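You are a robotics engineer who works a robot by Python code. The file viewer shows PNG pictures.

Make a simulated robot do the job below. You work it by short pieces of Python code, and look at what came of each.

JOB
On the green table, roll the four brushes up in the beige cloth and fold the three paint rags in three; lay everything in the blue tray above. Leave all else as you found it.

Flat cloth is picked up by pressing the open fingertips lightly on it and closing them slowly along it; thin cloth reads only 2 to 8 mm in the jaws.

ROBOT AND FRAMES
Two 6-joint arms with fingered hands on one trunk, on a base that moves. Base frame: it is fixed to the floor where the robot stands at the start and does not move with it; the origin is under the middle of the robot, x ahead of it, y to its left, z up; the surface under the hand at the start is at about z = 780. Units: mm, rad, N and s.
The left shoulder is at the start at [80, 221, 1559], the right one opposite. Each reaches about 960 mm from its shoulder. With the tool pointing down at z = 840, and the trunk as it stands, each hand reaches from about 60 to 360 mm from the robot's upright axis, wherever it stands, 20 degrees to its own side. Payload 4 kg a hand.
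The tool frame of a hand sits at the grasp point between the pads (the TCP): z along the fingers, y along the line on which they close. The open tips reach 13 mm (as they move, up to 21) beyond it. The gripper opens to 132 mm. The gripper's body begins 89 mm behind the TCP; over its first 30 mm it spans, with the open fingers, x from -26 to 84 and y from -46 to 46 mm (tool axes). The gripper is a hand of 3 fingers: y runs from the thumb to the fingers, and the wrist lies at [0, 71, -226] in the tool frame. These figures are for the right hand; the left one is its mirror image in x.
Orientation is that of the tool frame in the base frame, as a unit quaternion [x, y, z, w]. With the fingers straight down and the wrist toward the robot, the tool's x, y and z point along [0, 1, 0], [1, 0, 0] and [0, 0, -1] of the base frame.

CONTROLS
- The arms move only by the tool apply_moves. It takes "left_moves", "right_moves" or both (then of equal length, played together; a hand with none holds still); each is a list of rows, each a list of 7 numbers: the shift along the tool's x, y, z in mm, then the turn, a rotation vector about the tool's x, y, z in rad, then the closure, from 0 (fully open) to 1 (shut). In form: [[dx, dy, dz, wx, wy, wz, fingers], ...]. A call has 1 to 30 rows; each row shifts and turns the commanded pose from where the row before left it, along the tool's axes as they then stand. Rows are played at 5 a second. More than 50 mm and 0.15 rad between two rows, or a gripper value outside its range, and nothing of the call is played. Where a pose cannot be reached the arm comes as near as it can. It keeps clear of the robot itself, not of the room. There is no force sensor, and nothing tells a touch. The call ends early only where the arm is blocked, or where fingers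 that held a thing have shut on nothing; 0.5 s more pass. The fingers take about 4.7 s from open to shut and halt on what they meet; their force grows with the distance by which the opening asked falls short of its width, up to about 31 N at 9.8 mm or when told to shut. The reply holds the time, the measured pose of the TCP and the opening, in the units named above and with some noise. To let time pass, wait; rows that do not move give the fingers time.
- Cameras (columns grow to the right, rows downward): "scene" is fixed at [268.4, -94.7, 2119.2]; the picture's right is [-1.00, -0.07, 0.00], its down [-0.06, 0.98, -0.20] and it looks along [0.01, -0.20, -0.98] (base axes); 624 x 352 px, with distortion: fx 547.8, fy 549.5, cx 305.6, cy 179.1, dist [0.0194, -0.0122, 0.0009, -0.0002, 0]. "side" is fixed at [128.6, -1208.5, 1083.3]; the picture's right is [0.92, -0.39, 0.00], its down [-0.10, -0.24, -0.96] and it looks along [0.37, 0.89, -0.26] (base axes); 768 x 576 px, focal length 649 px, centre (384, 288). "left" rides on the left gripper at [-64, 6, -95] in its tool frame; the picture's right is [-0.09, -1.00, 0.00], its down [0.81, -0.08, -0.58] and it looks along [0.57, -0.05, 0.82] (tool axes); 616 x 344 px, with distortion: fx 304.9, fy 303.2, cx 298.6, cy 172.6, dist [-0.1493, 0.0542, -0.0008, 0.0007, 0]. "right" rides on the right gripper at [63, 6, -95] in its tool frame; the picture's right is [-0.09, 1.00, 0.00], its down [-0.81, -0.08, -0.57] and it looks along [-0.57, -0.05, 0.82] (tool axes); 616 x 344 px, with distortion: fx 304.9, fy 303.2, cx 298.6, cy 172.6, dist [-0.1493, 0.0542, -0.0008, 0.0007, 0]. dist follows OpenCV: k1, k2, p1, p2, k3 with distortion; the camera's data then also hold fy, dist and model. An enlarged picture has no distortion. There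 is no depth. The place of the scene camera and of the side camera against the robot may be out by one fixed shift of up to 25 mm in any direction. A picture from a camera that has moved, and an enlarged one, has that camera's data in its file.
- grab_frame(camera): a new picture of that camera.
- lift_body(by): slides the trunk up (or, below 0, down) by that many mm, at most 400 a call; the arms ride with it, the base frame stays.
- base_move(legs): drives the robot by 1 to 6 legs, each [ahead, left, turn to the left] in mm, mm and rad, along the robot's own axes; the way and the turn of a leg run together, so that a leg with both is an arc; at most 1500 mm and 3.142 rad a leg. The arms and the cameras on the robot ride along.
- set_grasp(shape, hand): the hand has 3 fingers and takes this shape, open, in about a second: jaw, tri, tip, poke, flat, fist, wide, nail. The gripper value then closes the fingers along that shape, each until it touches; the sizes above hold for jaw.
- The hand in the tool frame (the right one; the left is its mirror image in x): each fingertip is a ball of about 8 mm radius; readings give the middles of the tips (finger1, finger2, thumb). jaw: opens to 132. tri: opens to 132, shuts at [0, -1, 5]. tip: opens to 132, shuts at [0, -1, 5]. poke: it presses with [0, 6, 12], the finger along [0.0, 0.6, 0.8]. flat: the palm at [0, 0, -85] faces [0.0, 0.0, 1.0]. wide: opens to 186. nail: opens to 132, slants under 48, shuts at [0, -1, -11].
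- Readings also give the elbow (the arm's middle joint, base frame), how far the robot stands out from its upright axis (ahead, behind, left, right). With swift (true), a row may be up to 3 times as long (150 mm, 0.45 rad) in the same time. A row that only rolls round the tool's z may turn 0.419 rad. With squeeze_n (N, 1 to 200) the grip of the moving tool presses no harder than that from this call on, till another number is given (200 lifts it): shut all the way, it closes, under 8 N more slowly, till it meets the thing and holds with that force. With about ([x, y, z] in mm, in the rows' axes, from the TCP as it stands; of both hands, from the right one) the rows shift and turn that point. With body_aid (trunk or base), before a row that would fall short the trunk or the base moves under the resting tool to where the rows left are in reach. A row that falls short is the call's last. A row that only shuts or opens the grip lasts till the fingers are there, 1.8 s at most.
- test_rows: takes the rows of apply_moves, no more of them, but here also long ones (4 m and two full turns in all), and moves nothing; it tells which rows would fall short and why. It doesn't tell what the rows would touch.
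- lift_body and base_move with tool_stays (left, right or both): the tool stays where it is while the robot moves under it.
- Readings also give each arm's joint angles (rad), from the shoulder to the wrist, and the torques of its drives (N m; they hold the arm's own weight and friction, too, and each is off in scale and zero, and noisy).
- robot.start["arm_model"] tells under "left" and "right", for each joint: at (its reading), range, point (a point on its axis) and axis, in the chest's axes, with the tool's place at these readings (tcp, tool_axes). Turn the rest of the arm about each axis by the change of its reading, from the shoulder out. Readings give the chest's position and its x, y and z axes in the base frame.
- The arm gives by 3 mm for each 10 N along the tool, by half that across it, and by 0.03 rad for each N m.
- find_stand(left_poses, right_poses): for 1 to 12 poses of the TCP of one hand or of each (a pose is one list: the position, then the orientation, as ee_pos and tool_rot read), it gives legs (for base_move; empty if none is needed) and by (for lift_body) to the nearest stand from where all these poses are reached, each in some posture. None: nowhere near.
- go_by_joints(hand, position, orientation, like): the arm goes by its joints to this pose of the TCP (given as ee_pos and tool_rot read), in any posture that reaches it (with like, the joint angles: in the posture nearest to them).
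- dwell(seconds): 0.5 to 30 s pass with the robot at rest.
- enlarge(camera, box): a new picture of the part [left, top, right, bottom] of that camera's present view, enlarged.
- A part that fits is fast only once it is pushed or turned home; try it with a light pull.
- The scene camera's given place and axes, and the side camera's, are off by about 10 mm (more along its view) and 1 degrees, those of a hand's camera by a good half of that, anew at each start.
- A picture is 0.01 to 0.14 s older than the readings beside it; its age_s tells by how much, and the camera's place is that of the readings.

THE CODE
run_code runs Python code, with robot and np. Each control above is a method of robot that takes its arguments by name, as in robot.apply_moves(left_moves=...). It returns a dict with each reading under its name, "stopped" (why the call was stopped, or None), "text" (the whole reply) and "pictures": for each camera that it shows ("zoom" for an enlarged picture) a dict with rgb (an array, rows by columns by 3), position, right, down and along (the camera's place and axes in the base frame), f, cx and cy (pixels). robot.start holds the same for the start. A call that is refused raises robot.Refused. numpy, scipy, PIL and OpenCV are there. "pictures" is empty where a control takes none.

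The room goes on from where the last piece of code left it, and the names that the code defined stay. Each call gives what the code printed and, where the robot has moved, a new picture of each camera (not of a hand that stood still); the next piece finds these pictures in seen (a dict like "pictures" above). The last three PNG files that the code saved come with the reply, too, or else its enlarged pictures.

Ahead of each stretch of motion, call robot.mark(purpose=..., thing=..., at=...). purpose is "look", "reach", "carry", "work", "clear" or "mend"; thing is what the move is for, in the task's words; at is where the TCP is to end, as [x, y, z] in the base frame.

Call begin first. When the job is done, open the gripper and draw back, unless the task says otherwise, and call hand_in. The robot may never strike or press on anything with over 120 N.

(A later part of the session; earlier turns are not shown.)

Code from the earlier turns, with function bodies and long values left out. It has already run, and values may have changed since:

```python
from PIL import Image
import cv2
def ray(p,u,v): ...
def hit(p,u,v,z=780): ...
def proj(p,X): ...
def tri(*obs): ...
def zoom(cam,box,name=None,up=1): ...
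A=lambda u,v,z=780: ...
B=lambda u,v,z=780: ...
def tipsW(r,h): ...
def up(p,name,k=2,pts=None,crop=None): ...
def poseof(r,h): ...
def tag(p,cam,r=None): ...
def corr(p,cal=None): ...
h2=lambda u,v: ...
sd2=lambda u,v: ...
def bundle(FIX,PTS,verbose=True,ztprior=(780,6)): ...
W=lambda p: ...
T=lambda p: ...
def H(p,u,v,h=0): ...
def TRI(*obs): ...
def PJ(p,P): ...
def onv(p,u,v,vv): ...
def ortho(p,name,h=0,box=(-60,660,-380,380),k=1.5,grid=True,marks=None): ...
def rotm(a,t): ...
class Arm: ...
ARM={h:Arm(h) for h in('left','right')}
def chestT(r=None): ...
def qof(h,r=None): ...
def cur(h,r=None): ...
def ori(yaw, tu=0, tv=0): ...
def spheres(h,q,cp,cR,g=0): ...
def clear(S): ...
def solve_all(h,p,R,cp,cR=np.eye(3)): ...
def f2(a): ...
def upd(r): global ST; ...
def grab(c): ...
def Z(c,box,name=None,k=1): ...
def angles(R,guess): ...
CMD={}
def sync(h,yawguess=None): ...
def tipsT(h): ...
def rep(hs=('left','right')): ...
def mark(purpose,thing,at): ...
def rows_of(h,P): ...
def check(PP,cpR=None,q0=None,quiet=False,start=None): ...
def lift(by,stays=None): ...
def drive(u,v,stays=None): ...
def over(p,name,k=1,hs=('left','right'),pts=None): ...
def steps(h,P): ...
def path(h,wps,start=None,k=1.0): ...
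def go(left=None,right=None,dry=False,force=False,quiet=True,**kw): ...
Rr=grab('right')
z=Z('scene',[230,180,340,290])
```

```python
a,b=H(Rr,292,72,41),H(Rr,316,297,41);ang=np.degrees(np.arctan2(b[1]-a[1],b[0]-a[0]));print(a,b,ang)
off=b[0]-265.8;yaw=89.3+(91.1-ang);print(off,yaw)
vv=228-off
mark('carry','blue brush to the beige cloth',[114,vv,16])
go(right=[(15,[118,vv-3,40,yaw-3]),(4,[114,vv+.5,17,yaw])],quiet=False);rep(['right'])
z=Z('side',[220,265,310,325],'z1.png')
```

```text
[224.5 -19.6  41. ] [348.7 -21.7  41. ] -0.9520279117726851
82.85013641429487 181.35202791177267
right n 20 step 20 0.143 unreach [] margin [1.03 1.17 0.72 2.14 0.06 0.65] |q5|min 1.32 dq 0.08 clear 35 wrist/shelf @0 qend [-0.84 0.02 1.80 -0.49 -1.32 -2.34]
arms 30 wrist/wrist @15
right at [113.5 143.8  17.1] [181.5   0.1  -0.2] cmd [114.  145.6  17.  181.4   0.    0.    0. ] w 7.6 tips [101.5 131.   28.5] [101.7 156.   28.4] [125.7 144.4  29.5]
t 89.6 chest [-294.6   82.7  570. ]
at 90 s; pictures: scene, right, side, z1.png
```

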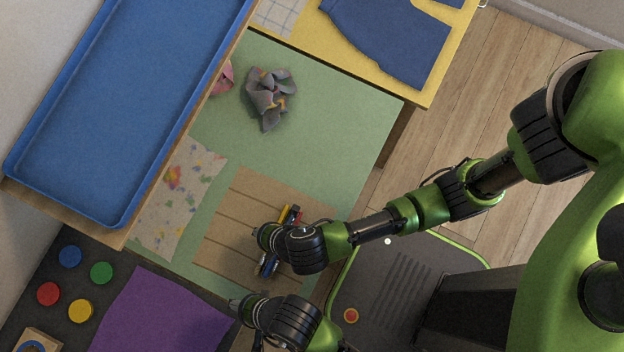

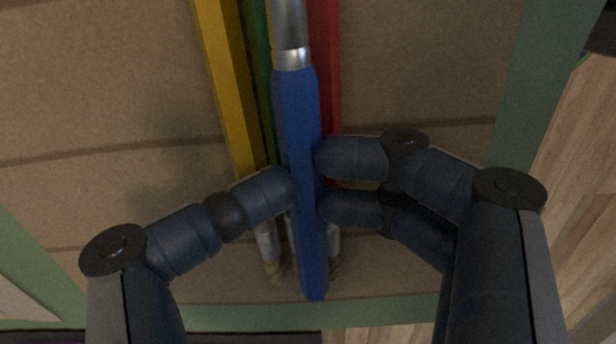

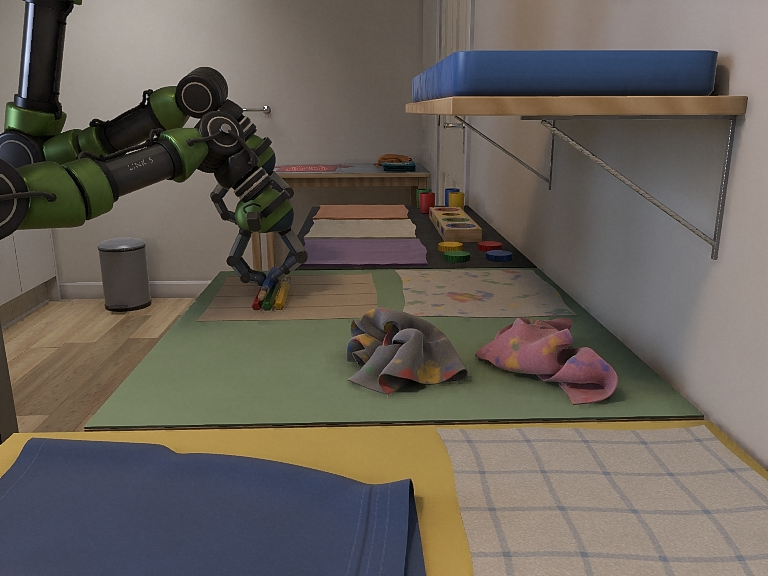

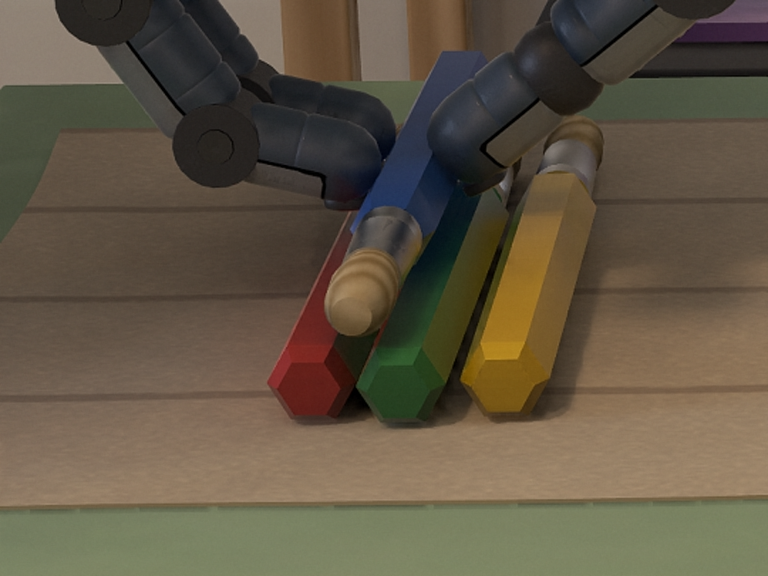

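```python
mark('clear','blue brush',[100,120,70])
go(right=[(1,[None]*6+[22])])
go(right=[(3,[113,143,45,181,0,0,28]),(4,[85,95,75,181,0,0,45])])
mark('reach','near edge of the beige cloth',[48,72,15])
for h in ARM:
    r=upd(robot.set_grasp(shape='jaw',hand=h));CMD[h][6]=132
go(left=[(19,[45,207,42,-179,0,0,26])],right=[(19,[49,71,42,181,0,0,26])],quiet=False);rep()
z=Z('side',[190,235,330,335],'z1.png')
```

```text
left n 19 step 8 0.019 unreach [] margin [1.41 0.70 0.17 2.53 0.64 0.25] |q5|min 1.22 dq 0.02 clear 80 knuckle/table @18 qend [-0.46 -0.45 2.28 -0.33 -1.22 -2.63]
right n 19 step 4 0.000 unreach [] margin [1.04 0.92 0.45 2.38 0.54 0.54] |q5|min 1.38 dq 0.01 clear 80 knuckle/table @18 qend [-0.82 -0.23 2.12 -0.48 -1.38 -2.39]
arms 19 wrist/wrist @18
left at [ 44.7 206.5  41.6] [-178.9    0.1   -0.2] cmd [  45.  207.   42. -179.    0.    0.   26.] w 26.8 tips [ 23.5 218.1  37. ] [ 23.6 193.5  35.9] [ 65.3 207.5  37.3]
right at [48.7 69.9 42.3] [181.5   0.1  -0.2] cmd [ 49.  71.  42. 181.   0.   0.  26.] w 25.2 tips [27.8 57.1 36.6] [27.3 81.5 37.3] [70.7 70.2 37.5]
t 98.9 chest [-295.1   82.3  570. ]
at 99 s; pictures: scene, right, left, side, z1.png
```

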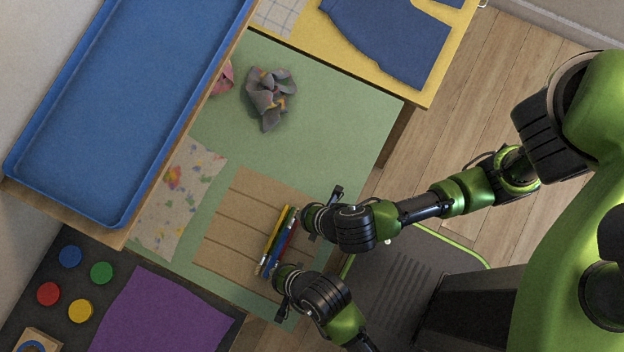

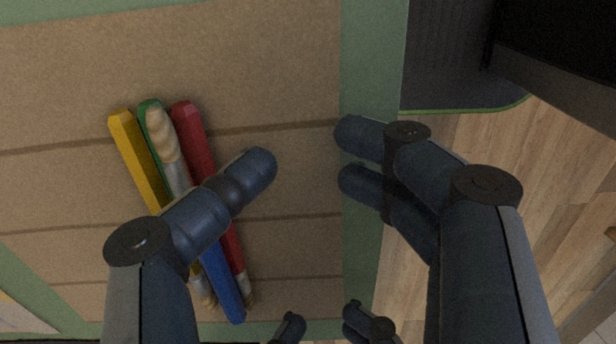

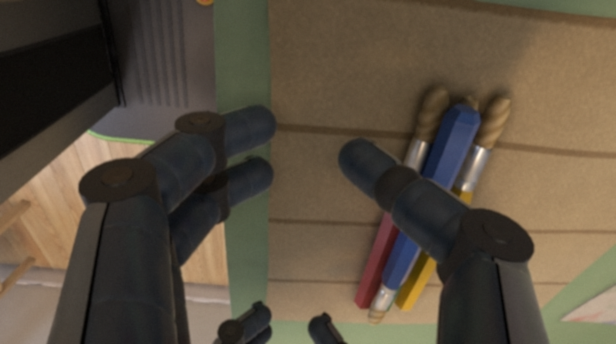

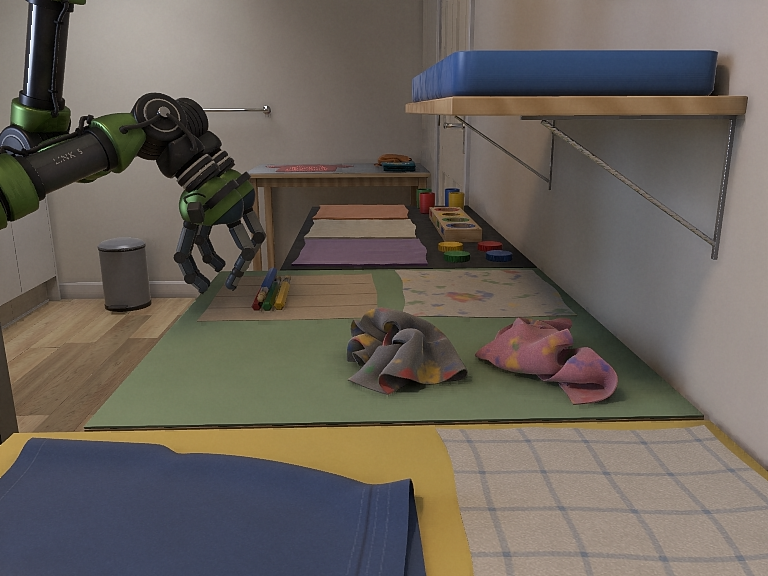

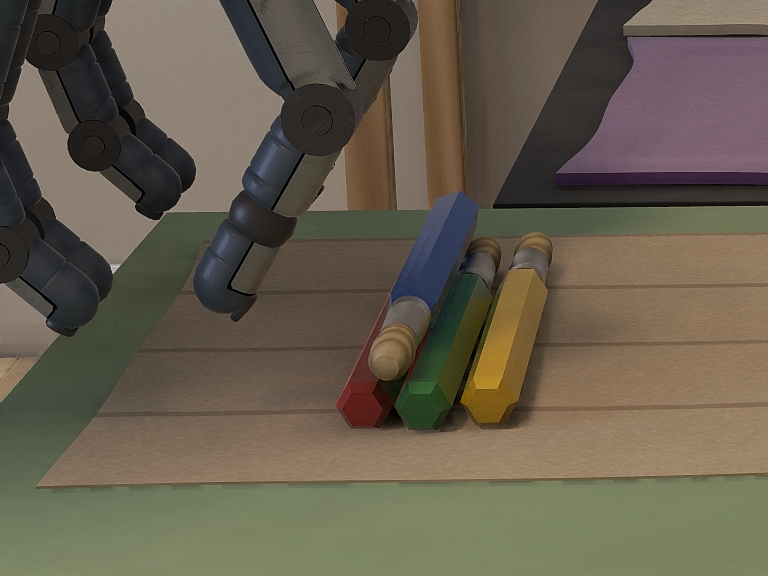

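```python
Rr=grab('right');L=grab('left');print(H(Rr,339,100,1),H(L,270,140,1))
go(left=[(5,[46,207,14.5])],right=[(5,[50,71,14.5])]);rep()
go(left=[(9,[62,207,14.5,None,None,None,0])],right=[(9,[66,71,14.5,None,None,None,0])],squeeze_n=200);rep()
z=Z('side',[190,245,330,345],'z1.png')
```

```text
[30.7 57.4  1. ] [ 27.2 191.    1. ]
left at [ 45.7 206.5  15.5] [-178.9    0.1   -0.2] cmd [  46.   207.    14.5 -179.     0.     0.    26. ] w 27.2 tips [ 24.5 218.2  10.9] [ 24.5 193.6   9.8] [ 68.  205.9  11.6]
right at [49.9 69.4 15.7] [181.    0.1  -0.2] cmd [ 50.   71.   14.5 181.    0.    0.   26. ] w 24.6 tips [29.1 57.4  9.9] [28.3 81.2  9.6] [71.9 69.5 10.9]
t 100.4 chest [-295.8   82.2  570.2]
left at [ 61.7 205.9  14.6] [-178.9    0.1   -0.2] cmd [  62.   207.    14.5 -179.     0.     0.     0. ] w 8.0 tips [ 55.8 217.3  12.5] [ 54.6 193.8  11.8] [ 65.1 205.7  16.1]
right at [65.6 70.  14.9] [181.    0.1  -0.3] cmd [ 66.   71.   14.5 181.    0.    0.    0. ] w 8.8 tips [58.2 58.1 12.4] [59.  81.9 12.3] [69.9 70.2 16.3]
t 103.0 chest [-295.    82.4  570. ]
at 103 s; pictures: scene, right, left, side, z1.png
```

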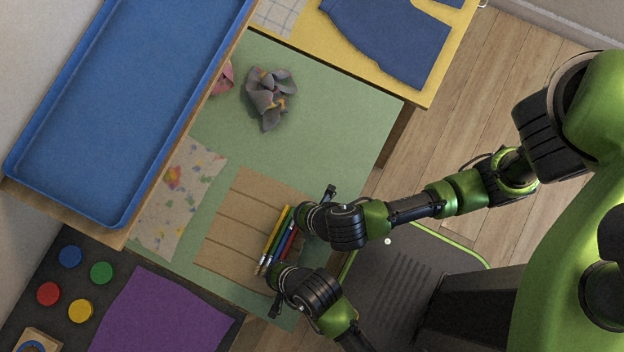

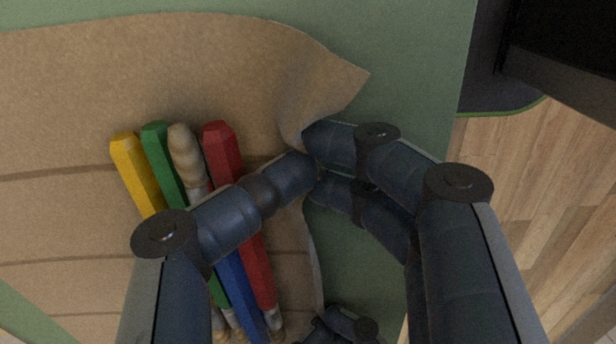

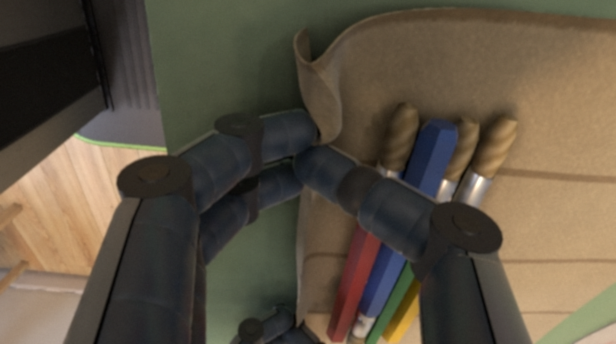

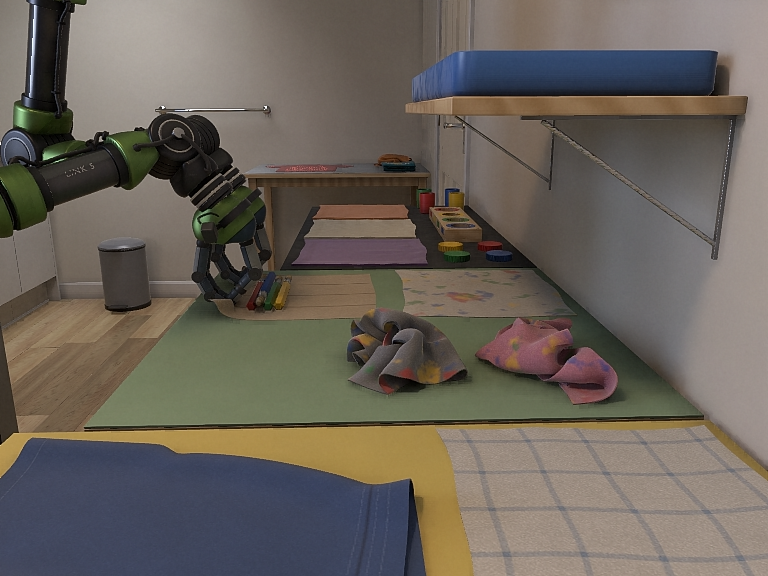

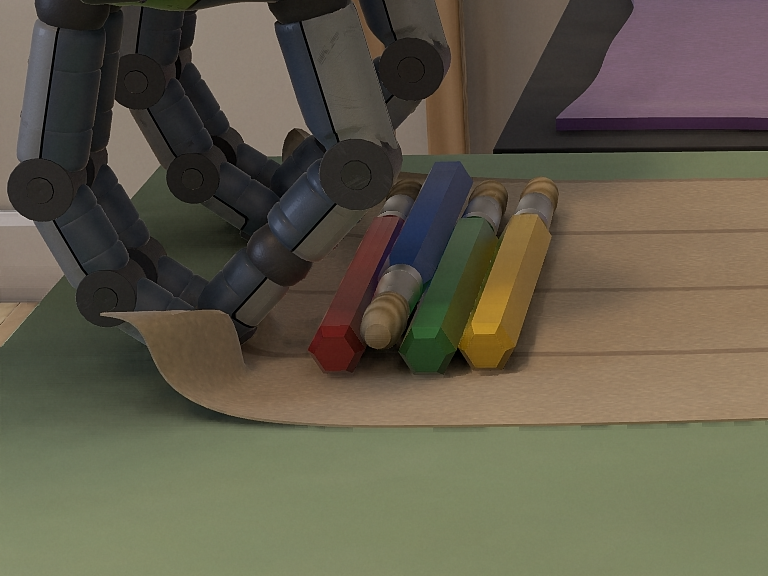

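```python
Z('right',[150,0,450,344],'z1.png',2);Z('left',[150,0,500,344],'z2.png',2)
z=Z('scene',[230,180,340,300]);ortho(z,'z3.png',h=8,box=(0,200,-10,290),k=4);
```

```text
at 103 s; pictures: z1.png, z2.png, z3.png
```

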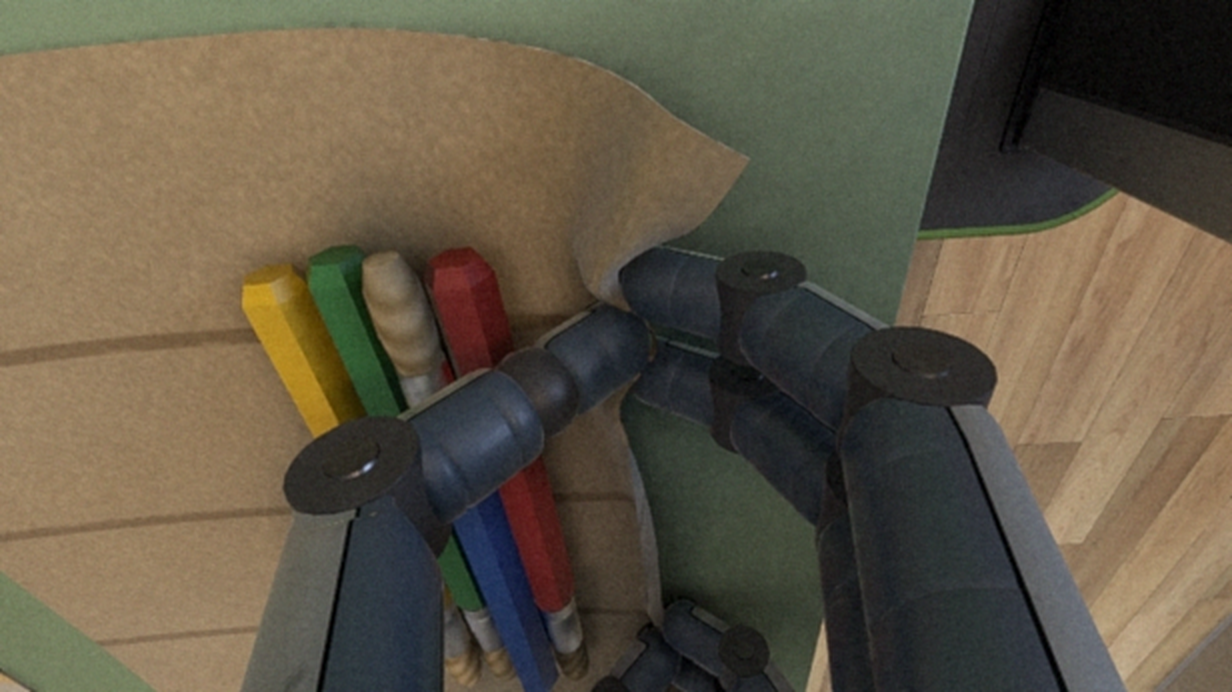

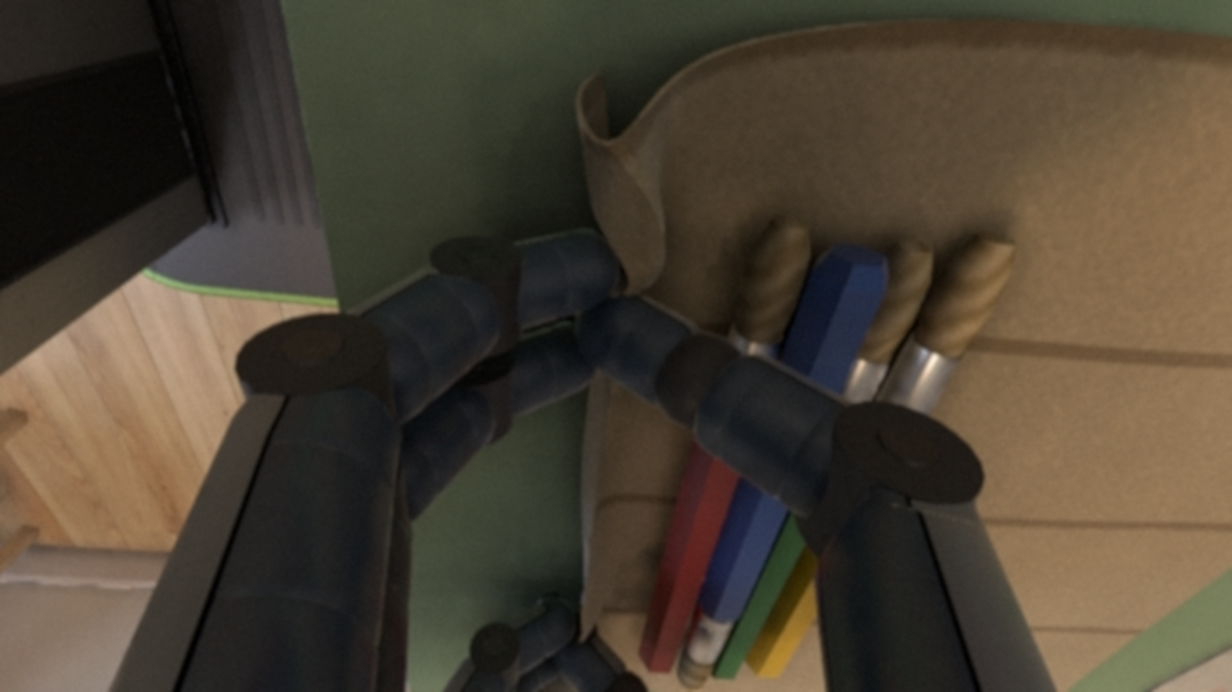

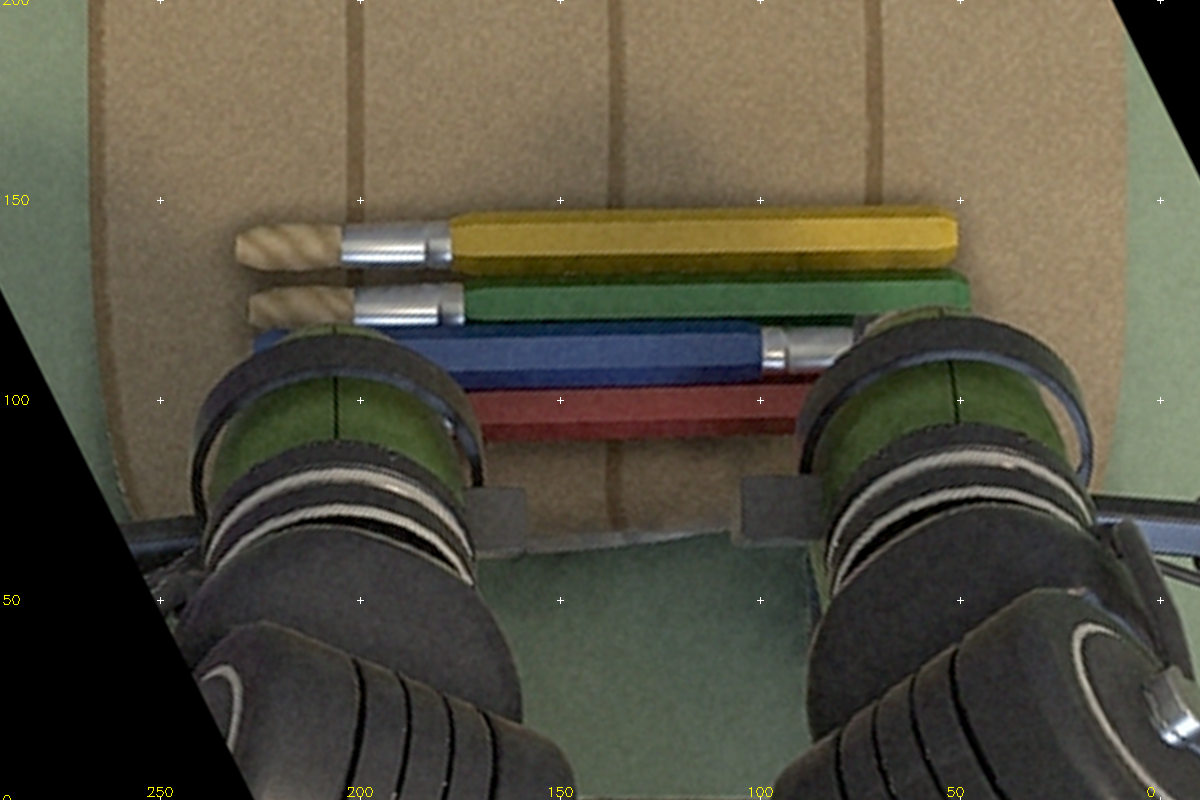

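```python
mark('work','beige cloth, first turn over the brushes',[135,139,40])
def both(wps,vl,vr,yl=-179,yr=181,sk=0.025,**kw):
    # same motion for both hands; wps: (rows,[u,h,tu,opening]); sk: skew of u along v
    c=(vl+vr)/2
    mk=lambda v,y:[(n,[w[0]-sk*(v-c),v,w[1],y,w[2],0,w[3] if len(w)>3 else None]) for n,w in wps]
    return go(left=mk(vl,yl),right=mk(vr,yr),**kw)
both([(3,[70,33,0]),(3,[90,46,0]),(4,[116,44,-8])],207,71,quiet=False);rep()
z=Z('side',[200,240,340,340],'z1.png')
```

```text
left n 10 step 9 0.048 unreach [] margin [1.44 0.74 0.34 2.55 0.61 0.18] |q5|min 1.15 dq 0.06 clear 56 knuckle/table @0 qend [-0.31 -0.18 2.10 -0.18 -1.40 -2.82]
right n 10 step 9 0.048 unreach [] margin [1.09 0.95 0.50 2.39 0.56 0.41] |q5|min 1.30 dq 0.05 clear 56 knuckle/table @0 qend [-0.62 -0.02 1.94 -0.30 -1.45 -2.59]
arms 14 wrist/wrist @9
left at [114.5 206.7  44.1] [-178.8   -7.8   -0.5] cmd [ 114.3  207.    44.  -179.    -8.     0.     0. ] w 8.0 tips [108.3 218.2  42.8] [107.  194.7  42.4] [118.1 206.6  45.1]
right at [116.7  70.5  43.7] [181.1  -8.2   0.1] cmd [117.7  71.   44.  181.   -8.    0.    0. ] w 8.6 tips [109.   58.5  42.2] [109.8  82.4  42.2] [121.1  70.6  44.5]
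t 105.5 chest [-294.3   82.3  570. ]
at 105 s; pictures: scene, right, left, side, z1.png
```

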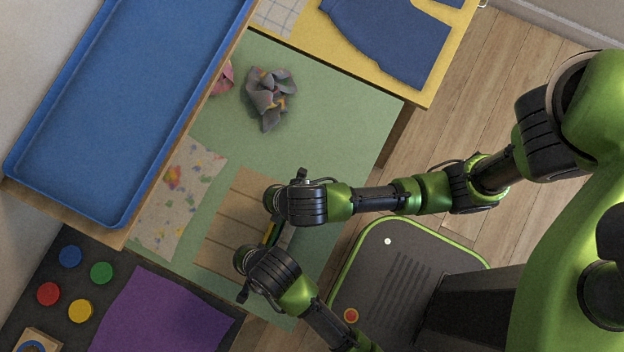

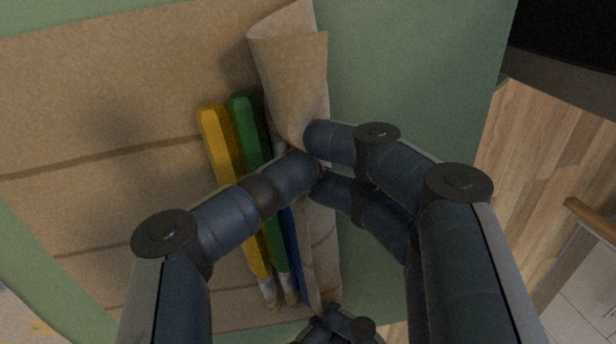

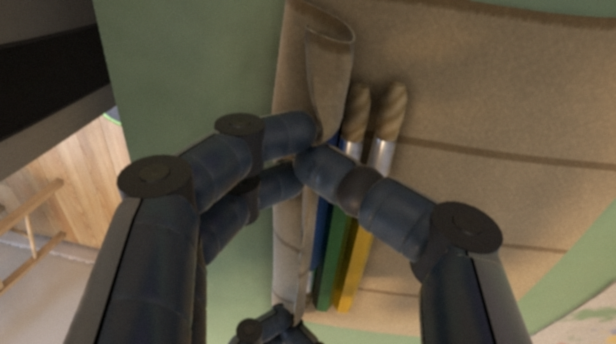

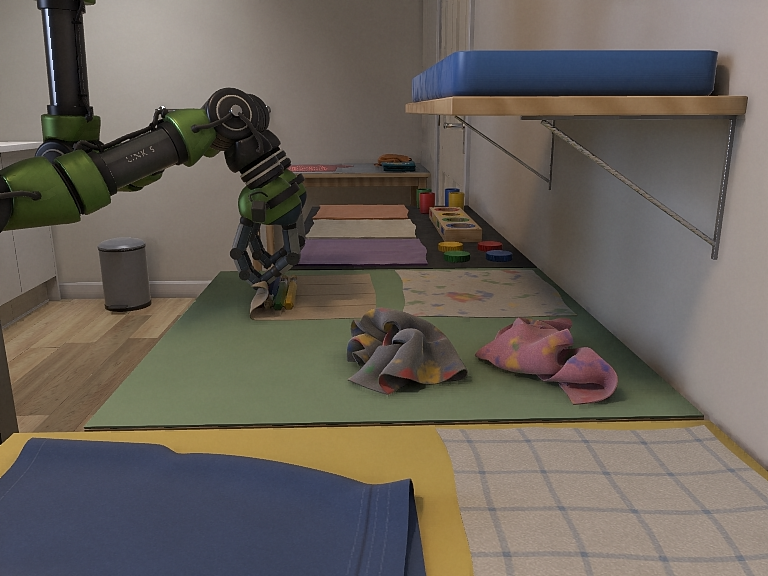

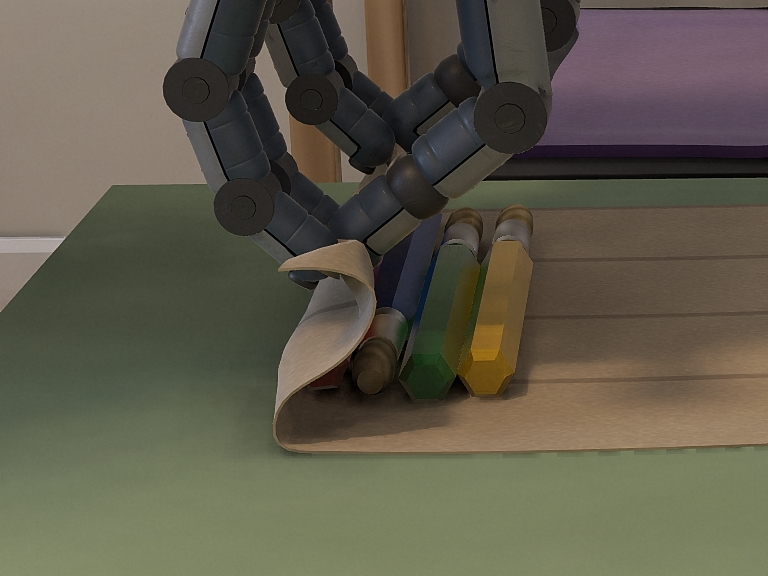

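```python
both([(6,[146,50,-12])],207,71,quiet=False);rep()
z=Z('side',[210,240,350,340],'z1.png')
Z('right',[150,0,450,344],'z2.png',2)
```

```text
left n 6 step 7 0.017 unreach [] margin [1.56 0.98 0.47 2.68 0.52 0.14] |q5|min 1.40 dq 0.03 clear 77 knuckle/table @0 qend [-0.26 -0.05 2.00 -0.14 -1.48 -2.86]
right n 6 step 7 0.017 unreach [] margin [1.25 1.14 0.63 2.57 0.51 0.35] |q5|min 1.45 dq 0.03 clear 77 knuckle/table @0 qend [-0.56 0.09 1.84 -0.23 -1.50 -2.65]
arms 13 wrist/wrist @5
left at [144.1 206.7  49.7] [-178.9  -11.9   -0.3] cmd [ 144.3  207.    50.  -179.   -12.     0.     0. ] w 8.0 tips [137.8 218.2  48.9] [136.5 194.6  48.5] [147.7 206.6  50.5]
right at [147.5  70.7  50.2] [181.2 -12.2  -0.1] cmd [147.7  71.   50.  181.  -12.    0.    0. ] w 8.6 tips [139.8  58.7  49.2] [140.5  82.6  49.1] [152.   70.9  50.7]
t 107.2 chest [-293.8   82.4  570. ]
at 107 s; pictures: scene, right, left, side, z1.png, z2.png
```

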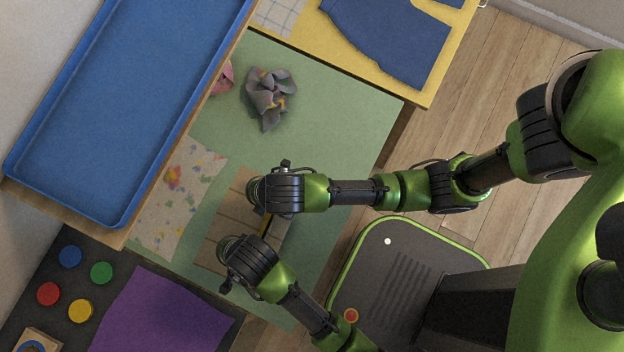

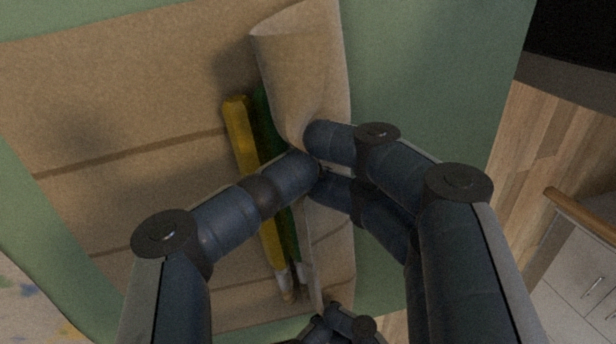

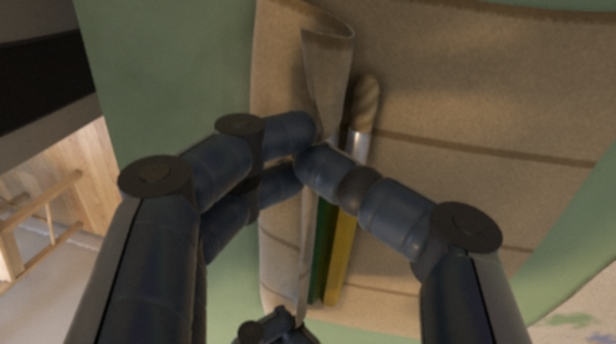

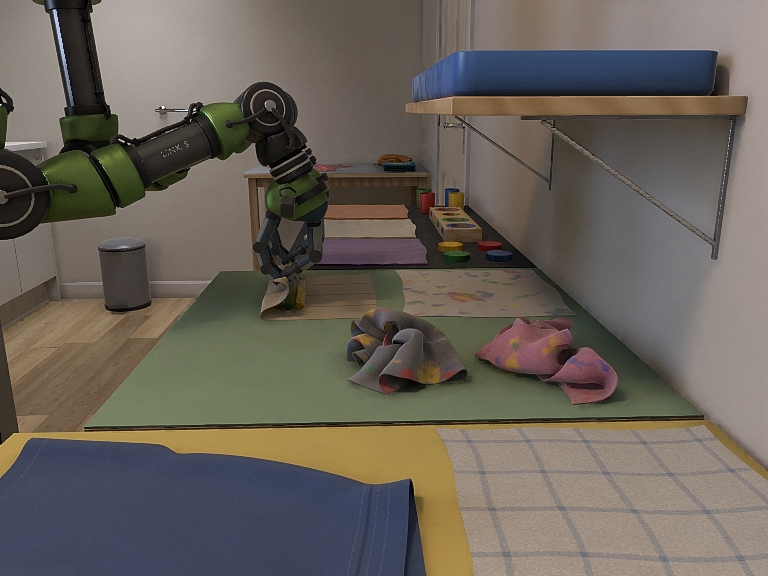

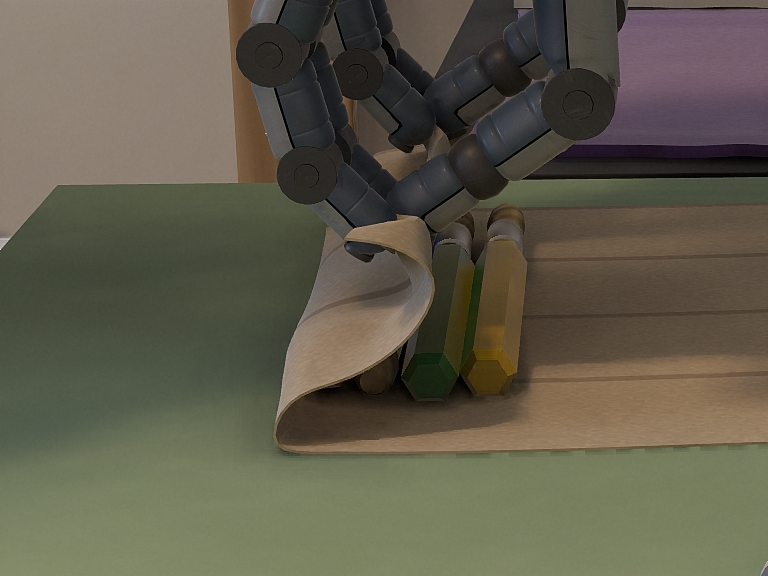

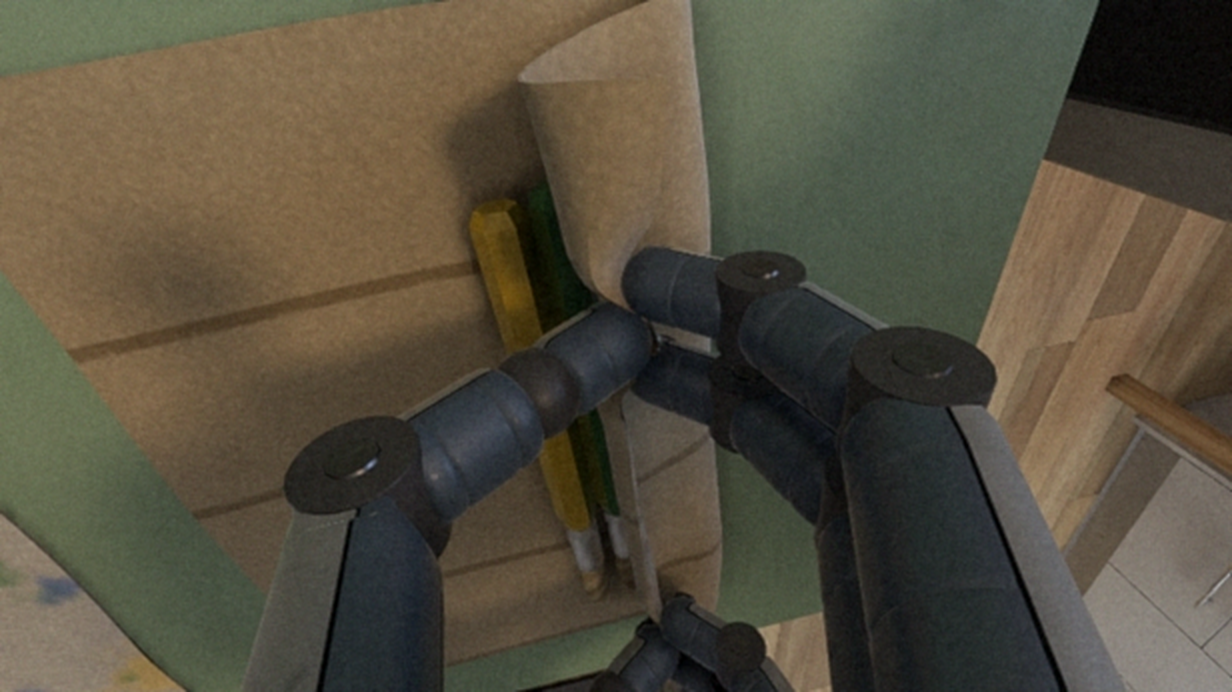

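```python
both([(3,[140,70,-12]),(3,[138,88,-12])],207,71,quiet=False);rep()
z=Z('side',[210,230,350,335],'z1.png')
Z('left',[150,0,500,344],'z2.png',2)
```

```text
left n 6 step 9 0.000 unreach [] margin [1.60 1.10 0.46 2.72 0.41 0.13] |q5|min 1.50 dq 0.03 clear 83 knuckle/table @0 qend [-0.27 -0.04 2.11 -0.15 -1.60 -2.88]
right n 6 step 9 0.000 unreach [] margin [1.30 1.24 0.62 2.63 0.39 0.33] |q5|min 1.51 dq 0.02 clear 83 knuckle/table @0 qend [-0.57 0.10 1.94 -0.24 -1.61 -2.67]
arms 13 wrist/wrist @5
left at [136.2 207.2  87.6] [-178.9  -11.9   -0.3] cmd [ 136.3  207.    88.  -179.   -12.     0.     0. ] w 8.0 tips [130.  218.7  86.8] [128.6 195.2  86.4] [139.9 207.1  88.4]
right at [139.4  71.1  87.2] [181.  -12.1  -0.1] cmd [139.7  71.   88.  181.  -12.    0.    0. ] w 8.6 tips [131.7  59.1  86.2] [132.4  82.9  86.1] [143.9  71.2  87.7]
t 108.8 chest [-293.7   82.3  570. ]
at 109 s; pictures: scene, right, left, side, z1.png, z2.png
```

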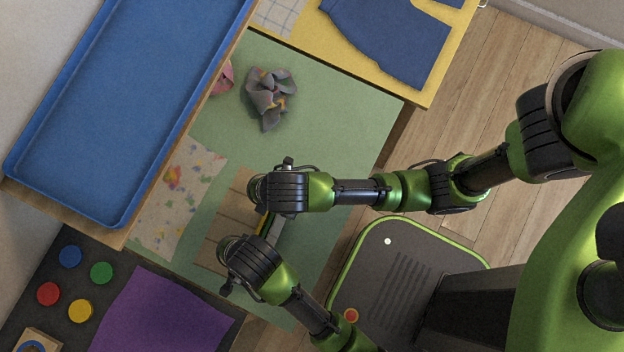

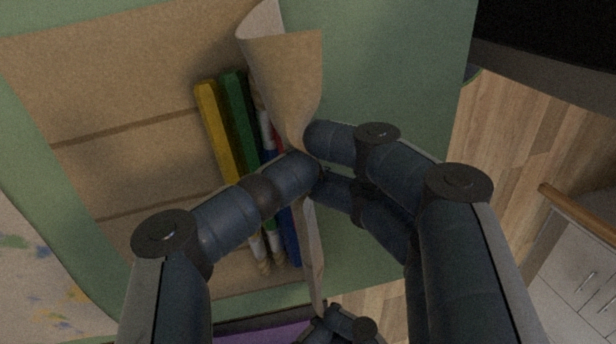

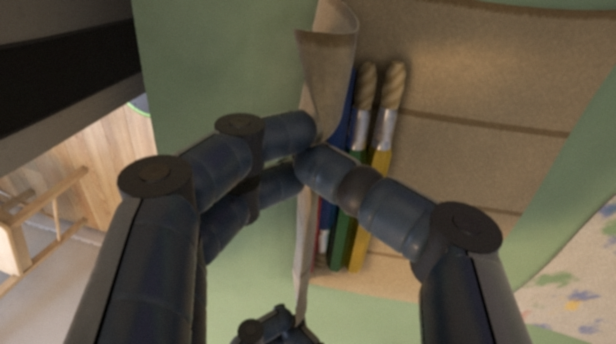

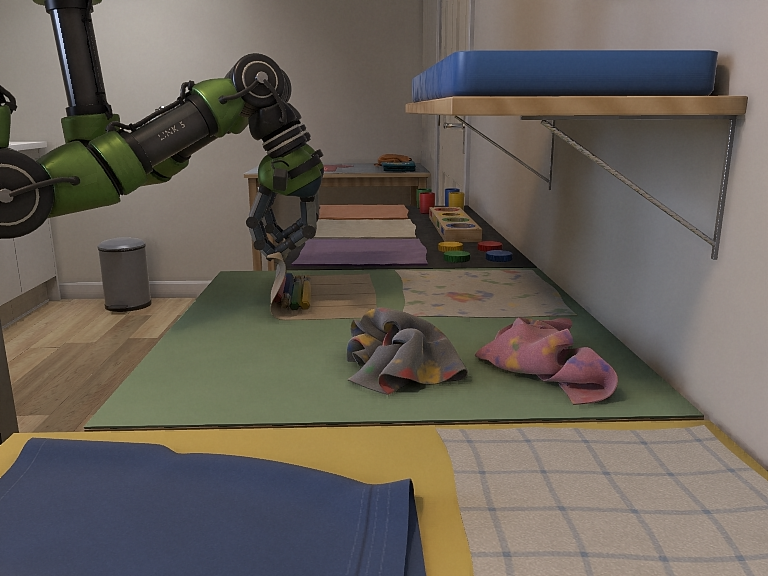

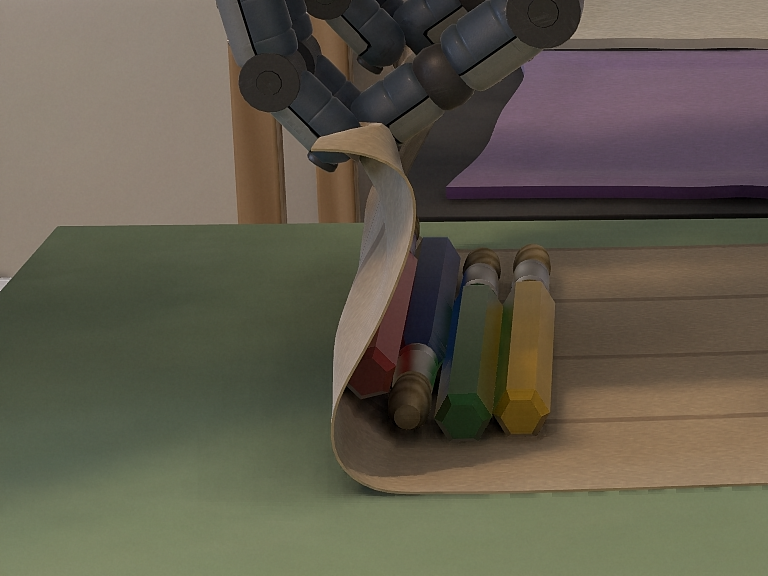

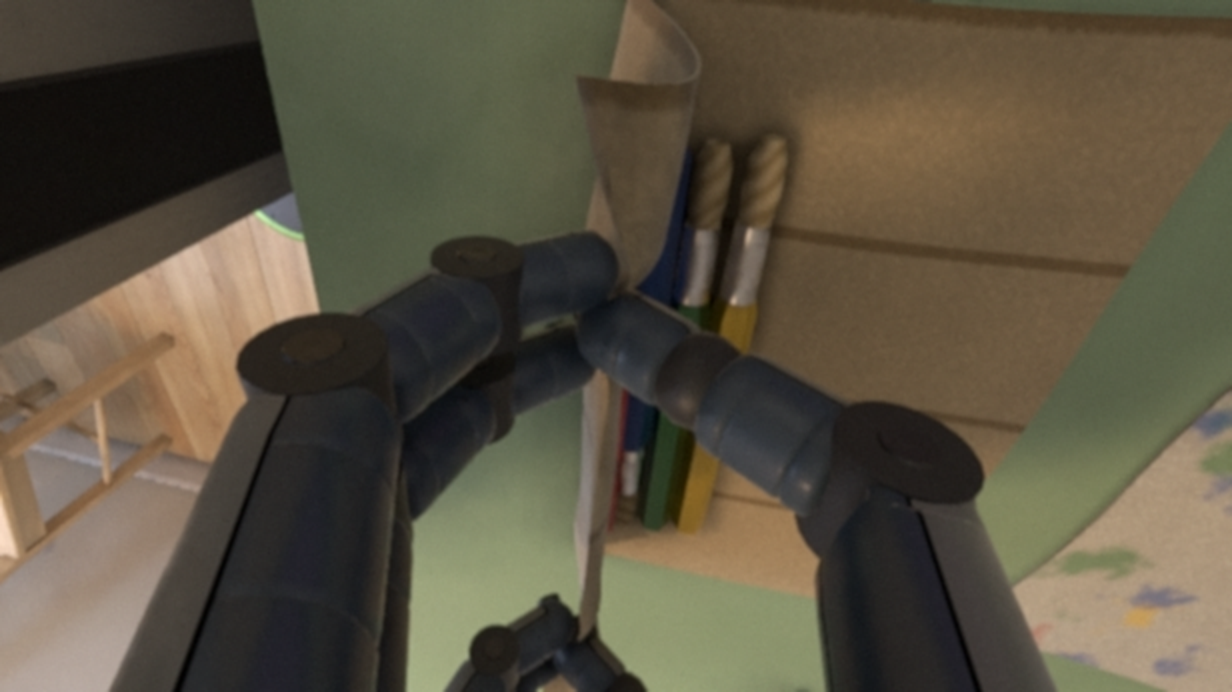

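```python
for n,uv,vv in(('yel',(521,411),51),('grn',(464,414),48),('blu',(405,412),48),('red',(370,372),51),('rearcloth',(332,425),9),('corner',(311,150),9)): print(n,onv(z,*uv,vv))
zz=Z('scene',[160,150,340,310]);ortho(zz,'z3.png',h=1,box=(60,360,-20,300),k=3);
both([(3,[160,80,-12]),(3,[180,63,-14])],207,71,quiet=False);rep()
z=Z('side',[230,235,370,340],'z1.png')
```

```text
yel [180.6  51.    9.9]
grn [165.4  48.   10.2]
blu [149.5  48.   11. ]
red [140.2  51.   21.5]
rearcloth [135.5   9.   19.4]
corner [133.8   9.   92.5]
left n 6 step 11 0.017 unreach [] margin [1.60 1.12 0.47 2.72 0.41 0.11] |q5|min 1.54 dq 0.05 clear 91 knuckle/table @5 qend [-0.23 0.06 1.92 -0.12 -1.54 -2.90]
right n 6 step 11 0.017 unreach [] margin [1.30 1.26 0.64 2.63 0.40 0.30] |q5|min 1.53 dq 0.05 clear 91 knuckle/table @5 qend [-0.51 0.19 1.75 -0.20 -1.53 -2.70]
arms 13 wrist/wrist @4
left at [177.7 207.1  63.2] [-178.9  -13.8   -0. ] cmd [ 178.3  207.    63.  -179.   -14.     0.     0. ] w 8.0 tips [171.5 218.6  62.7] [170.1 195.1  62.2] [181.4 207.   63.8]
right at [181.3  71.2  62.9] [181.2 -14.   -0.3] cmd [181.7  71.   63.  181.  -14.    0.    0. ] w 8.6 tips [173.5  59.2  62.2] [174.2  83.1  62. ] [185.8  71.4  63.2]
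t 110.6 chest [-293.5   82.4  570. ]
at 111 s; pictures: scene, right, left, side, z3.png, z1.png
```

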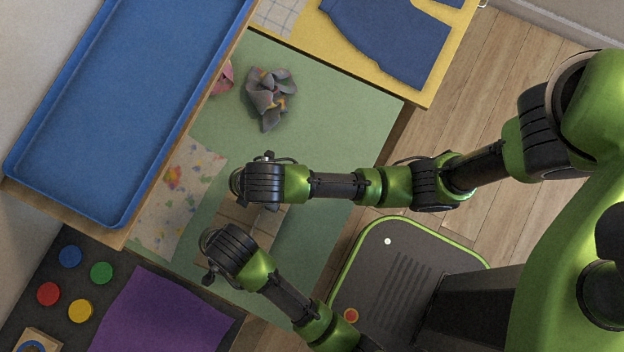

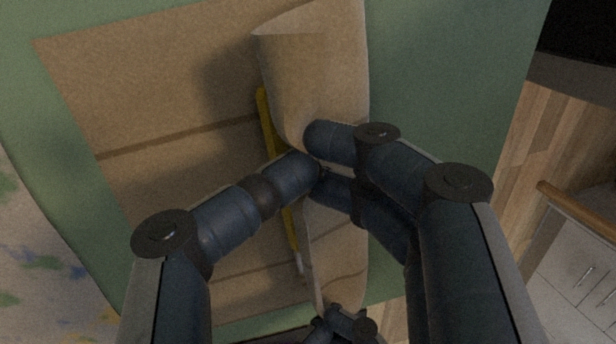

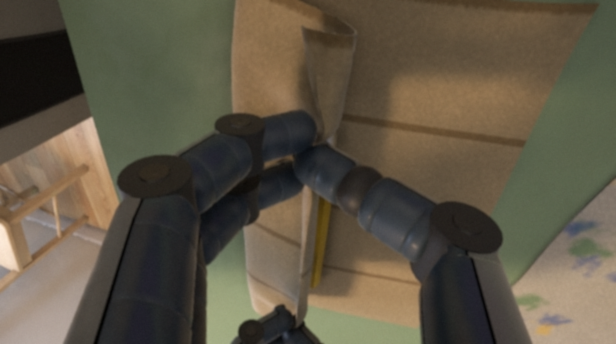

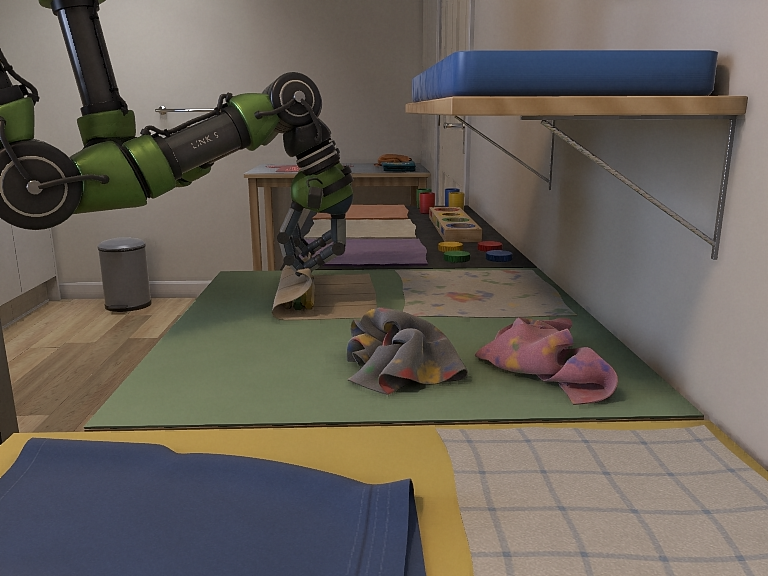

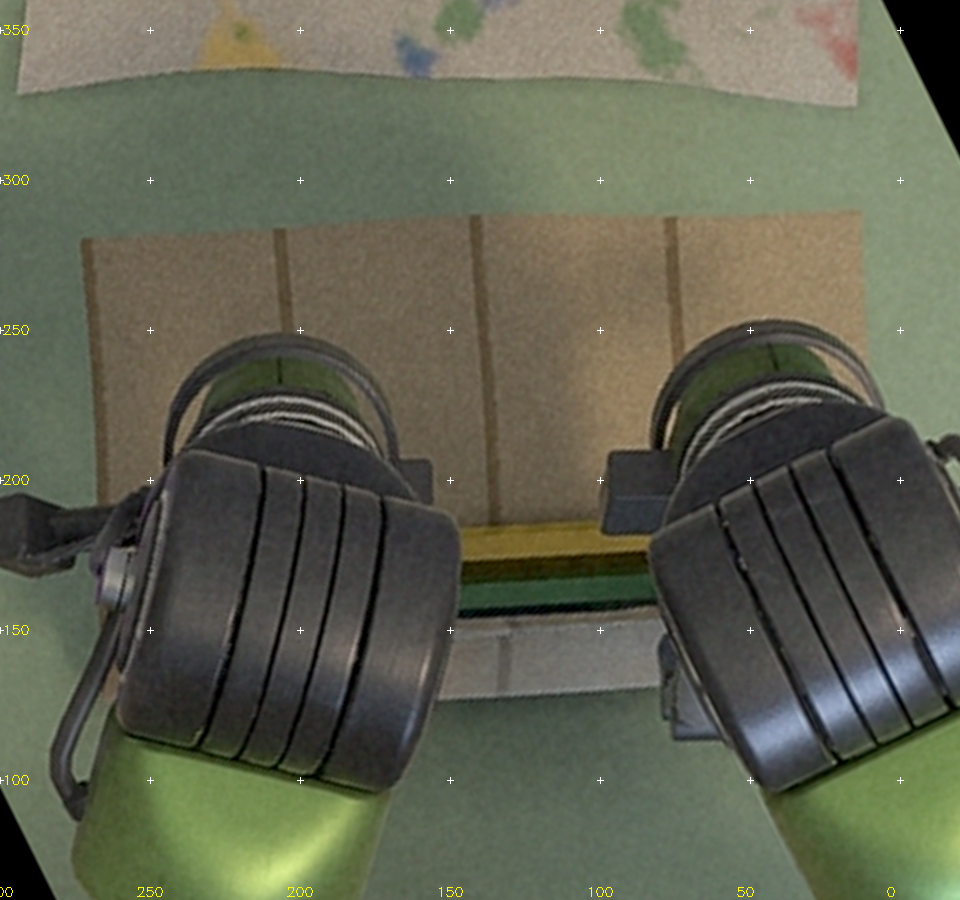

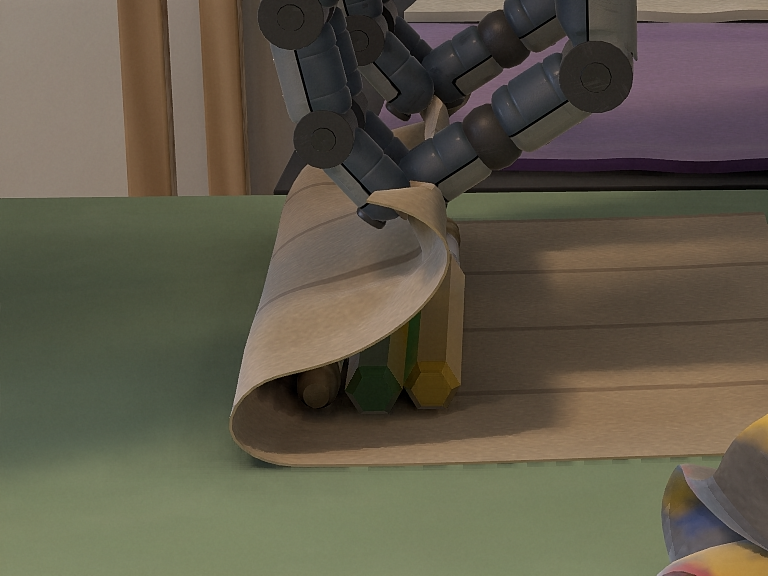

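```python
def bright(p,name,g=0.55,k=1):
    im=np.clip(255*(p['rgb']/255.)**g,0,255).astype('uint8')
    if k!=1: im=cv2.resize(im,None,fx=k,fy=k,interpolation=cv2.INTER_CUBIC)
    Image.fromarray(im).save(name)
z=Z('side',[262,262,330,325]);bright(z,'z1.png',0.5)
z2=Z('left',[200,0,420,344]);bright(z2,'z2.png',0.6,2)
```

```text
at 111 s; pictures: z1.png, z2.png
```

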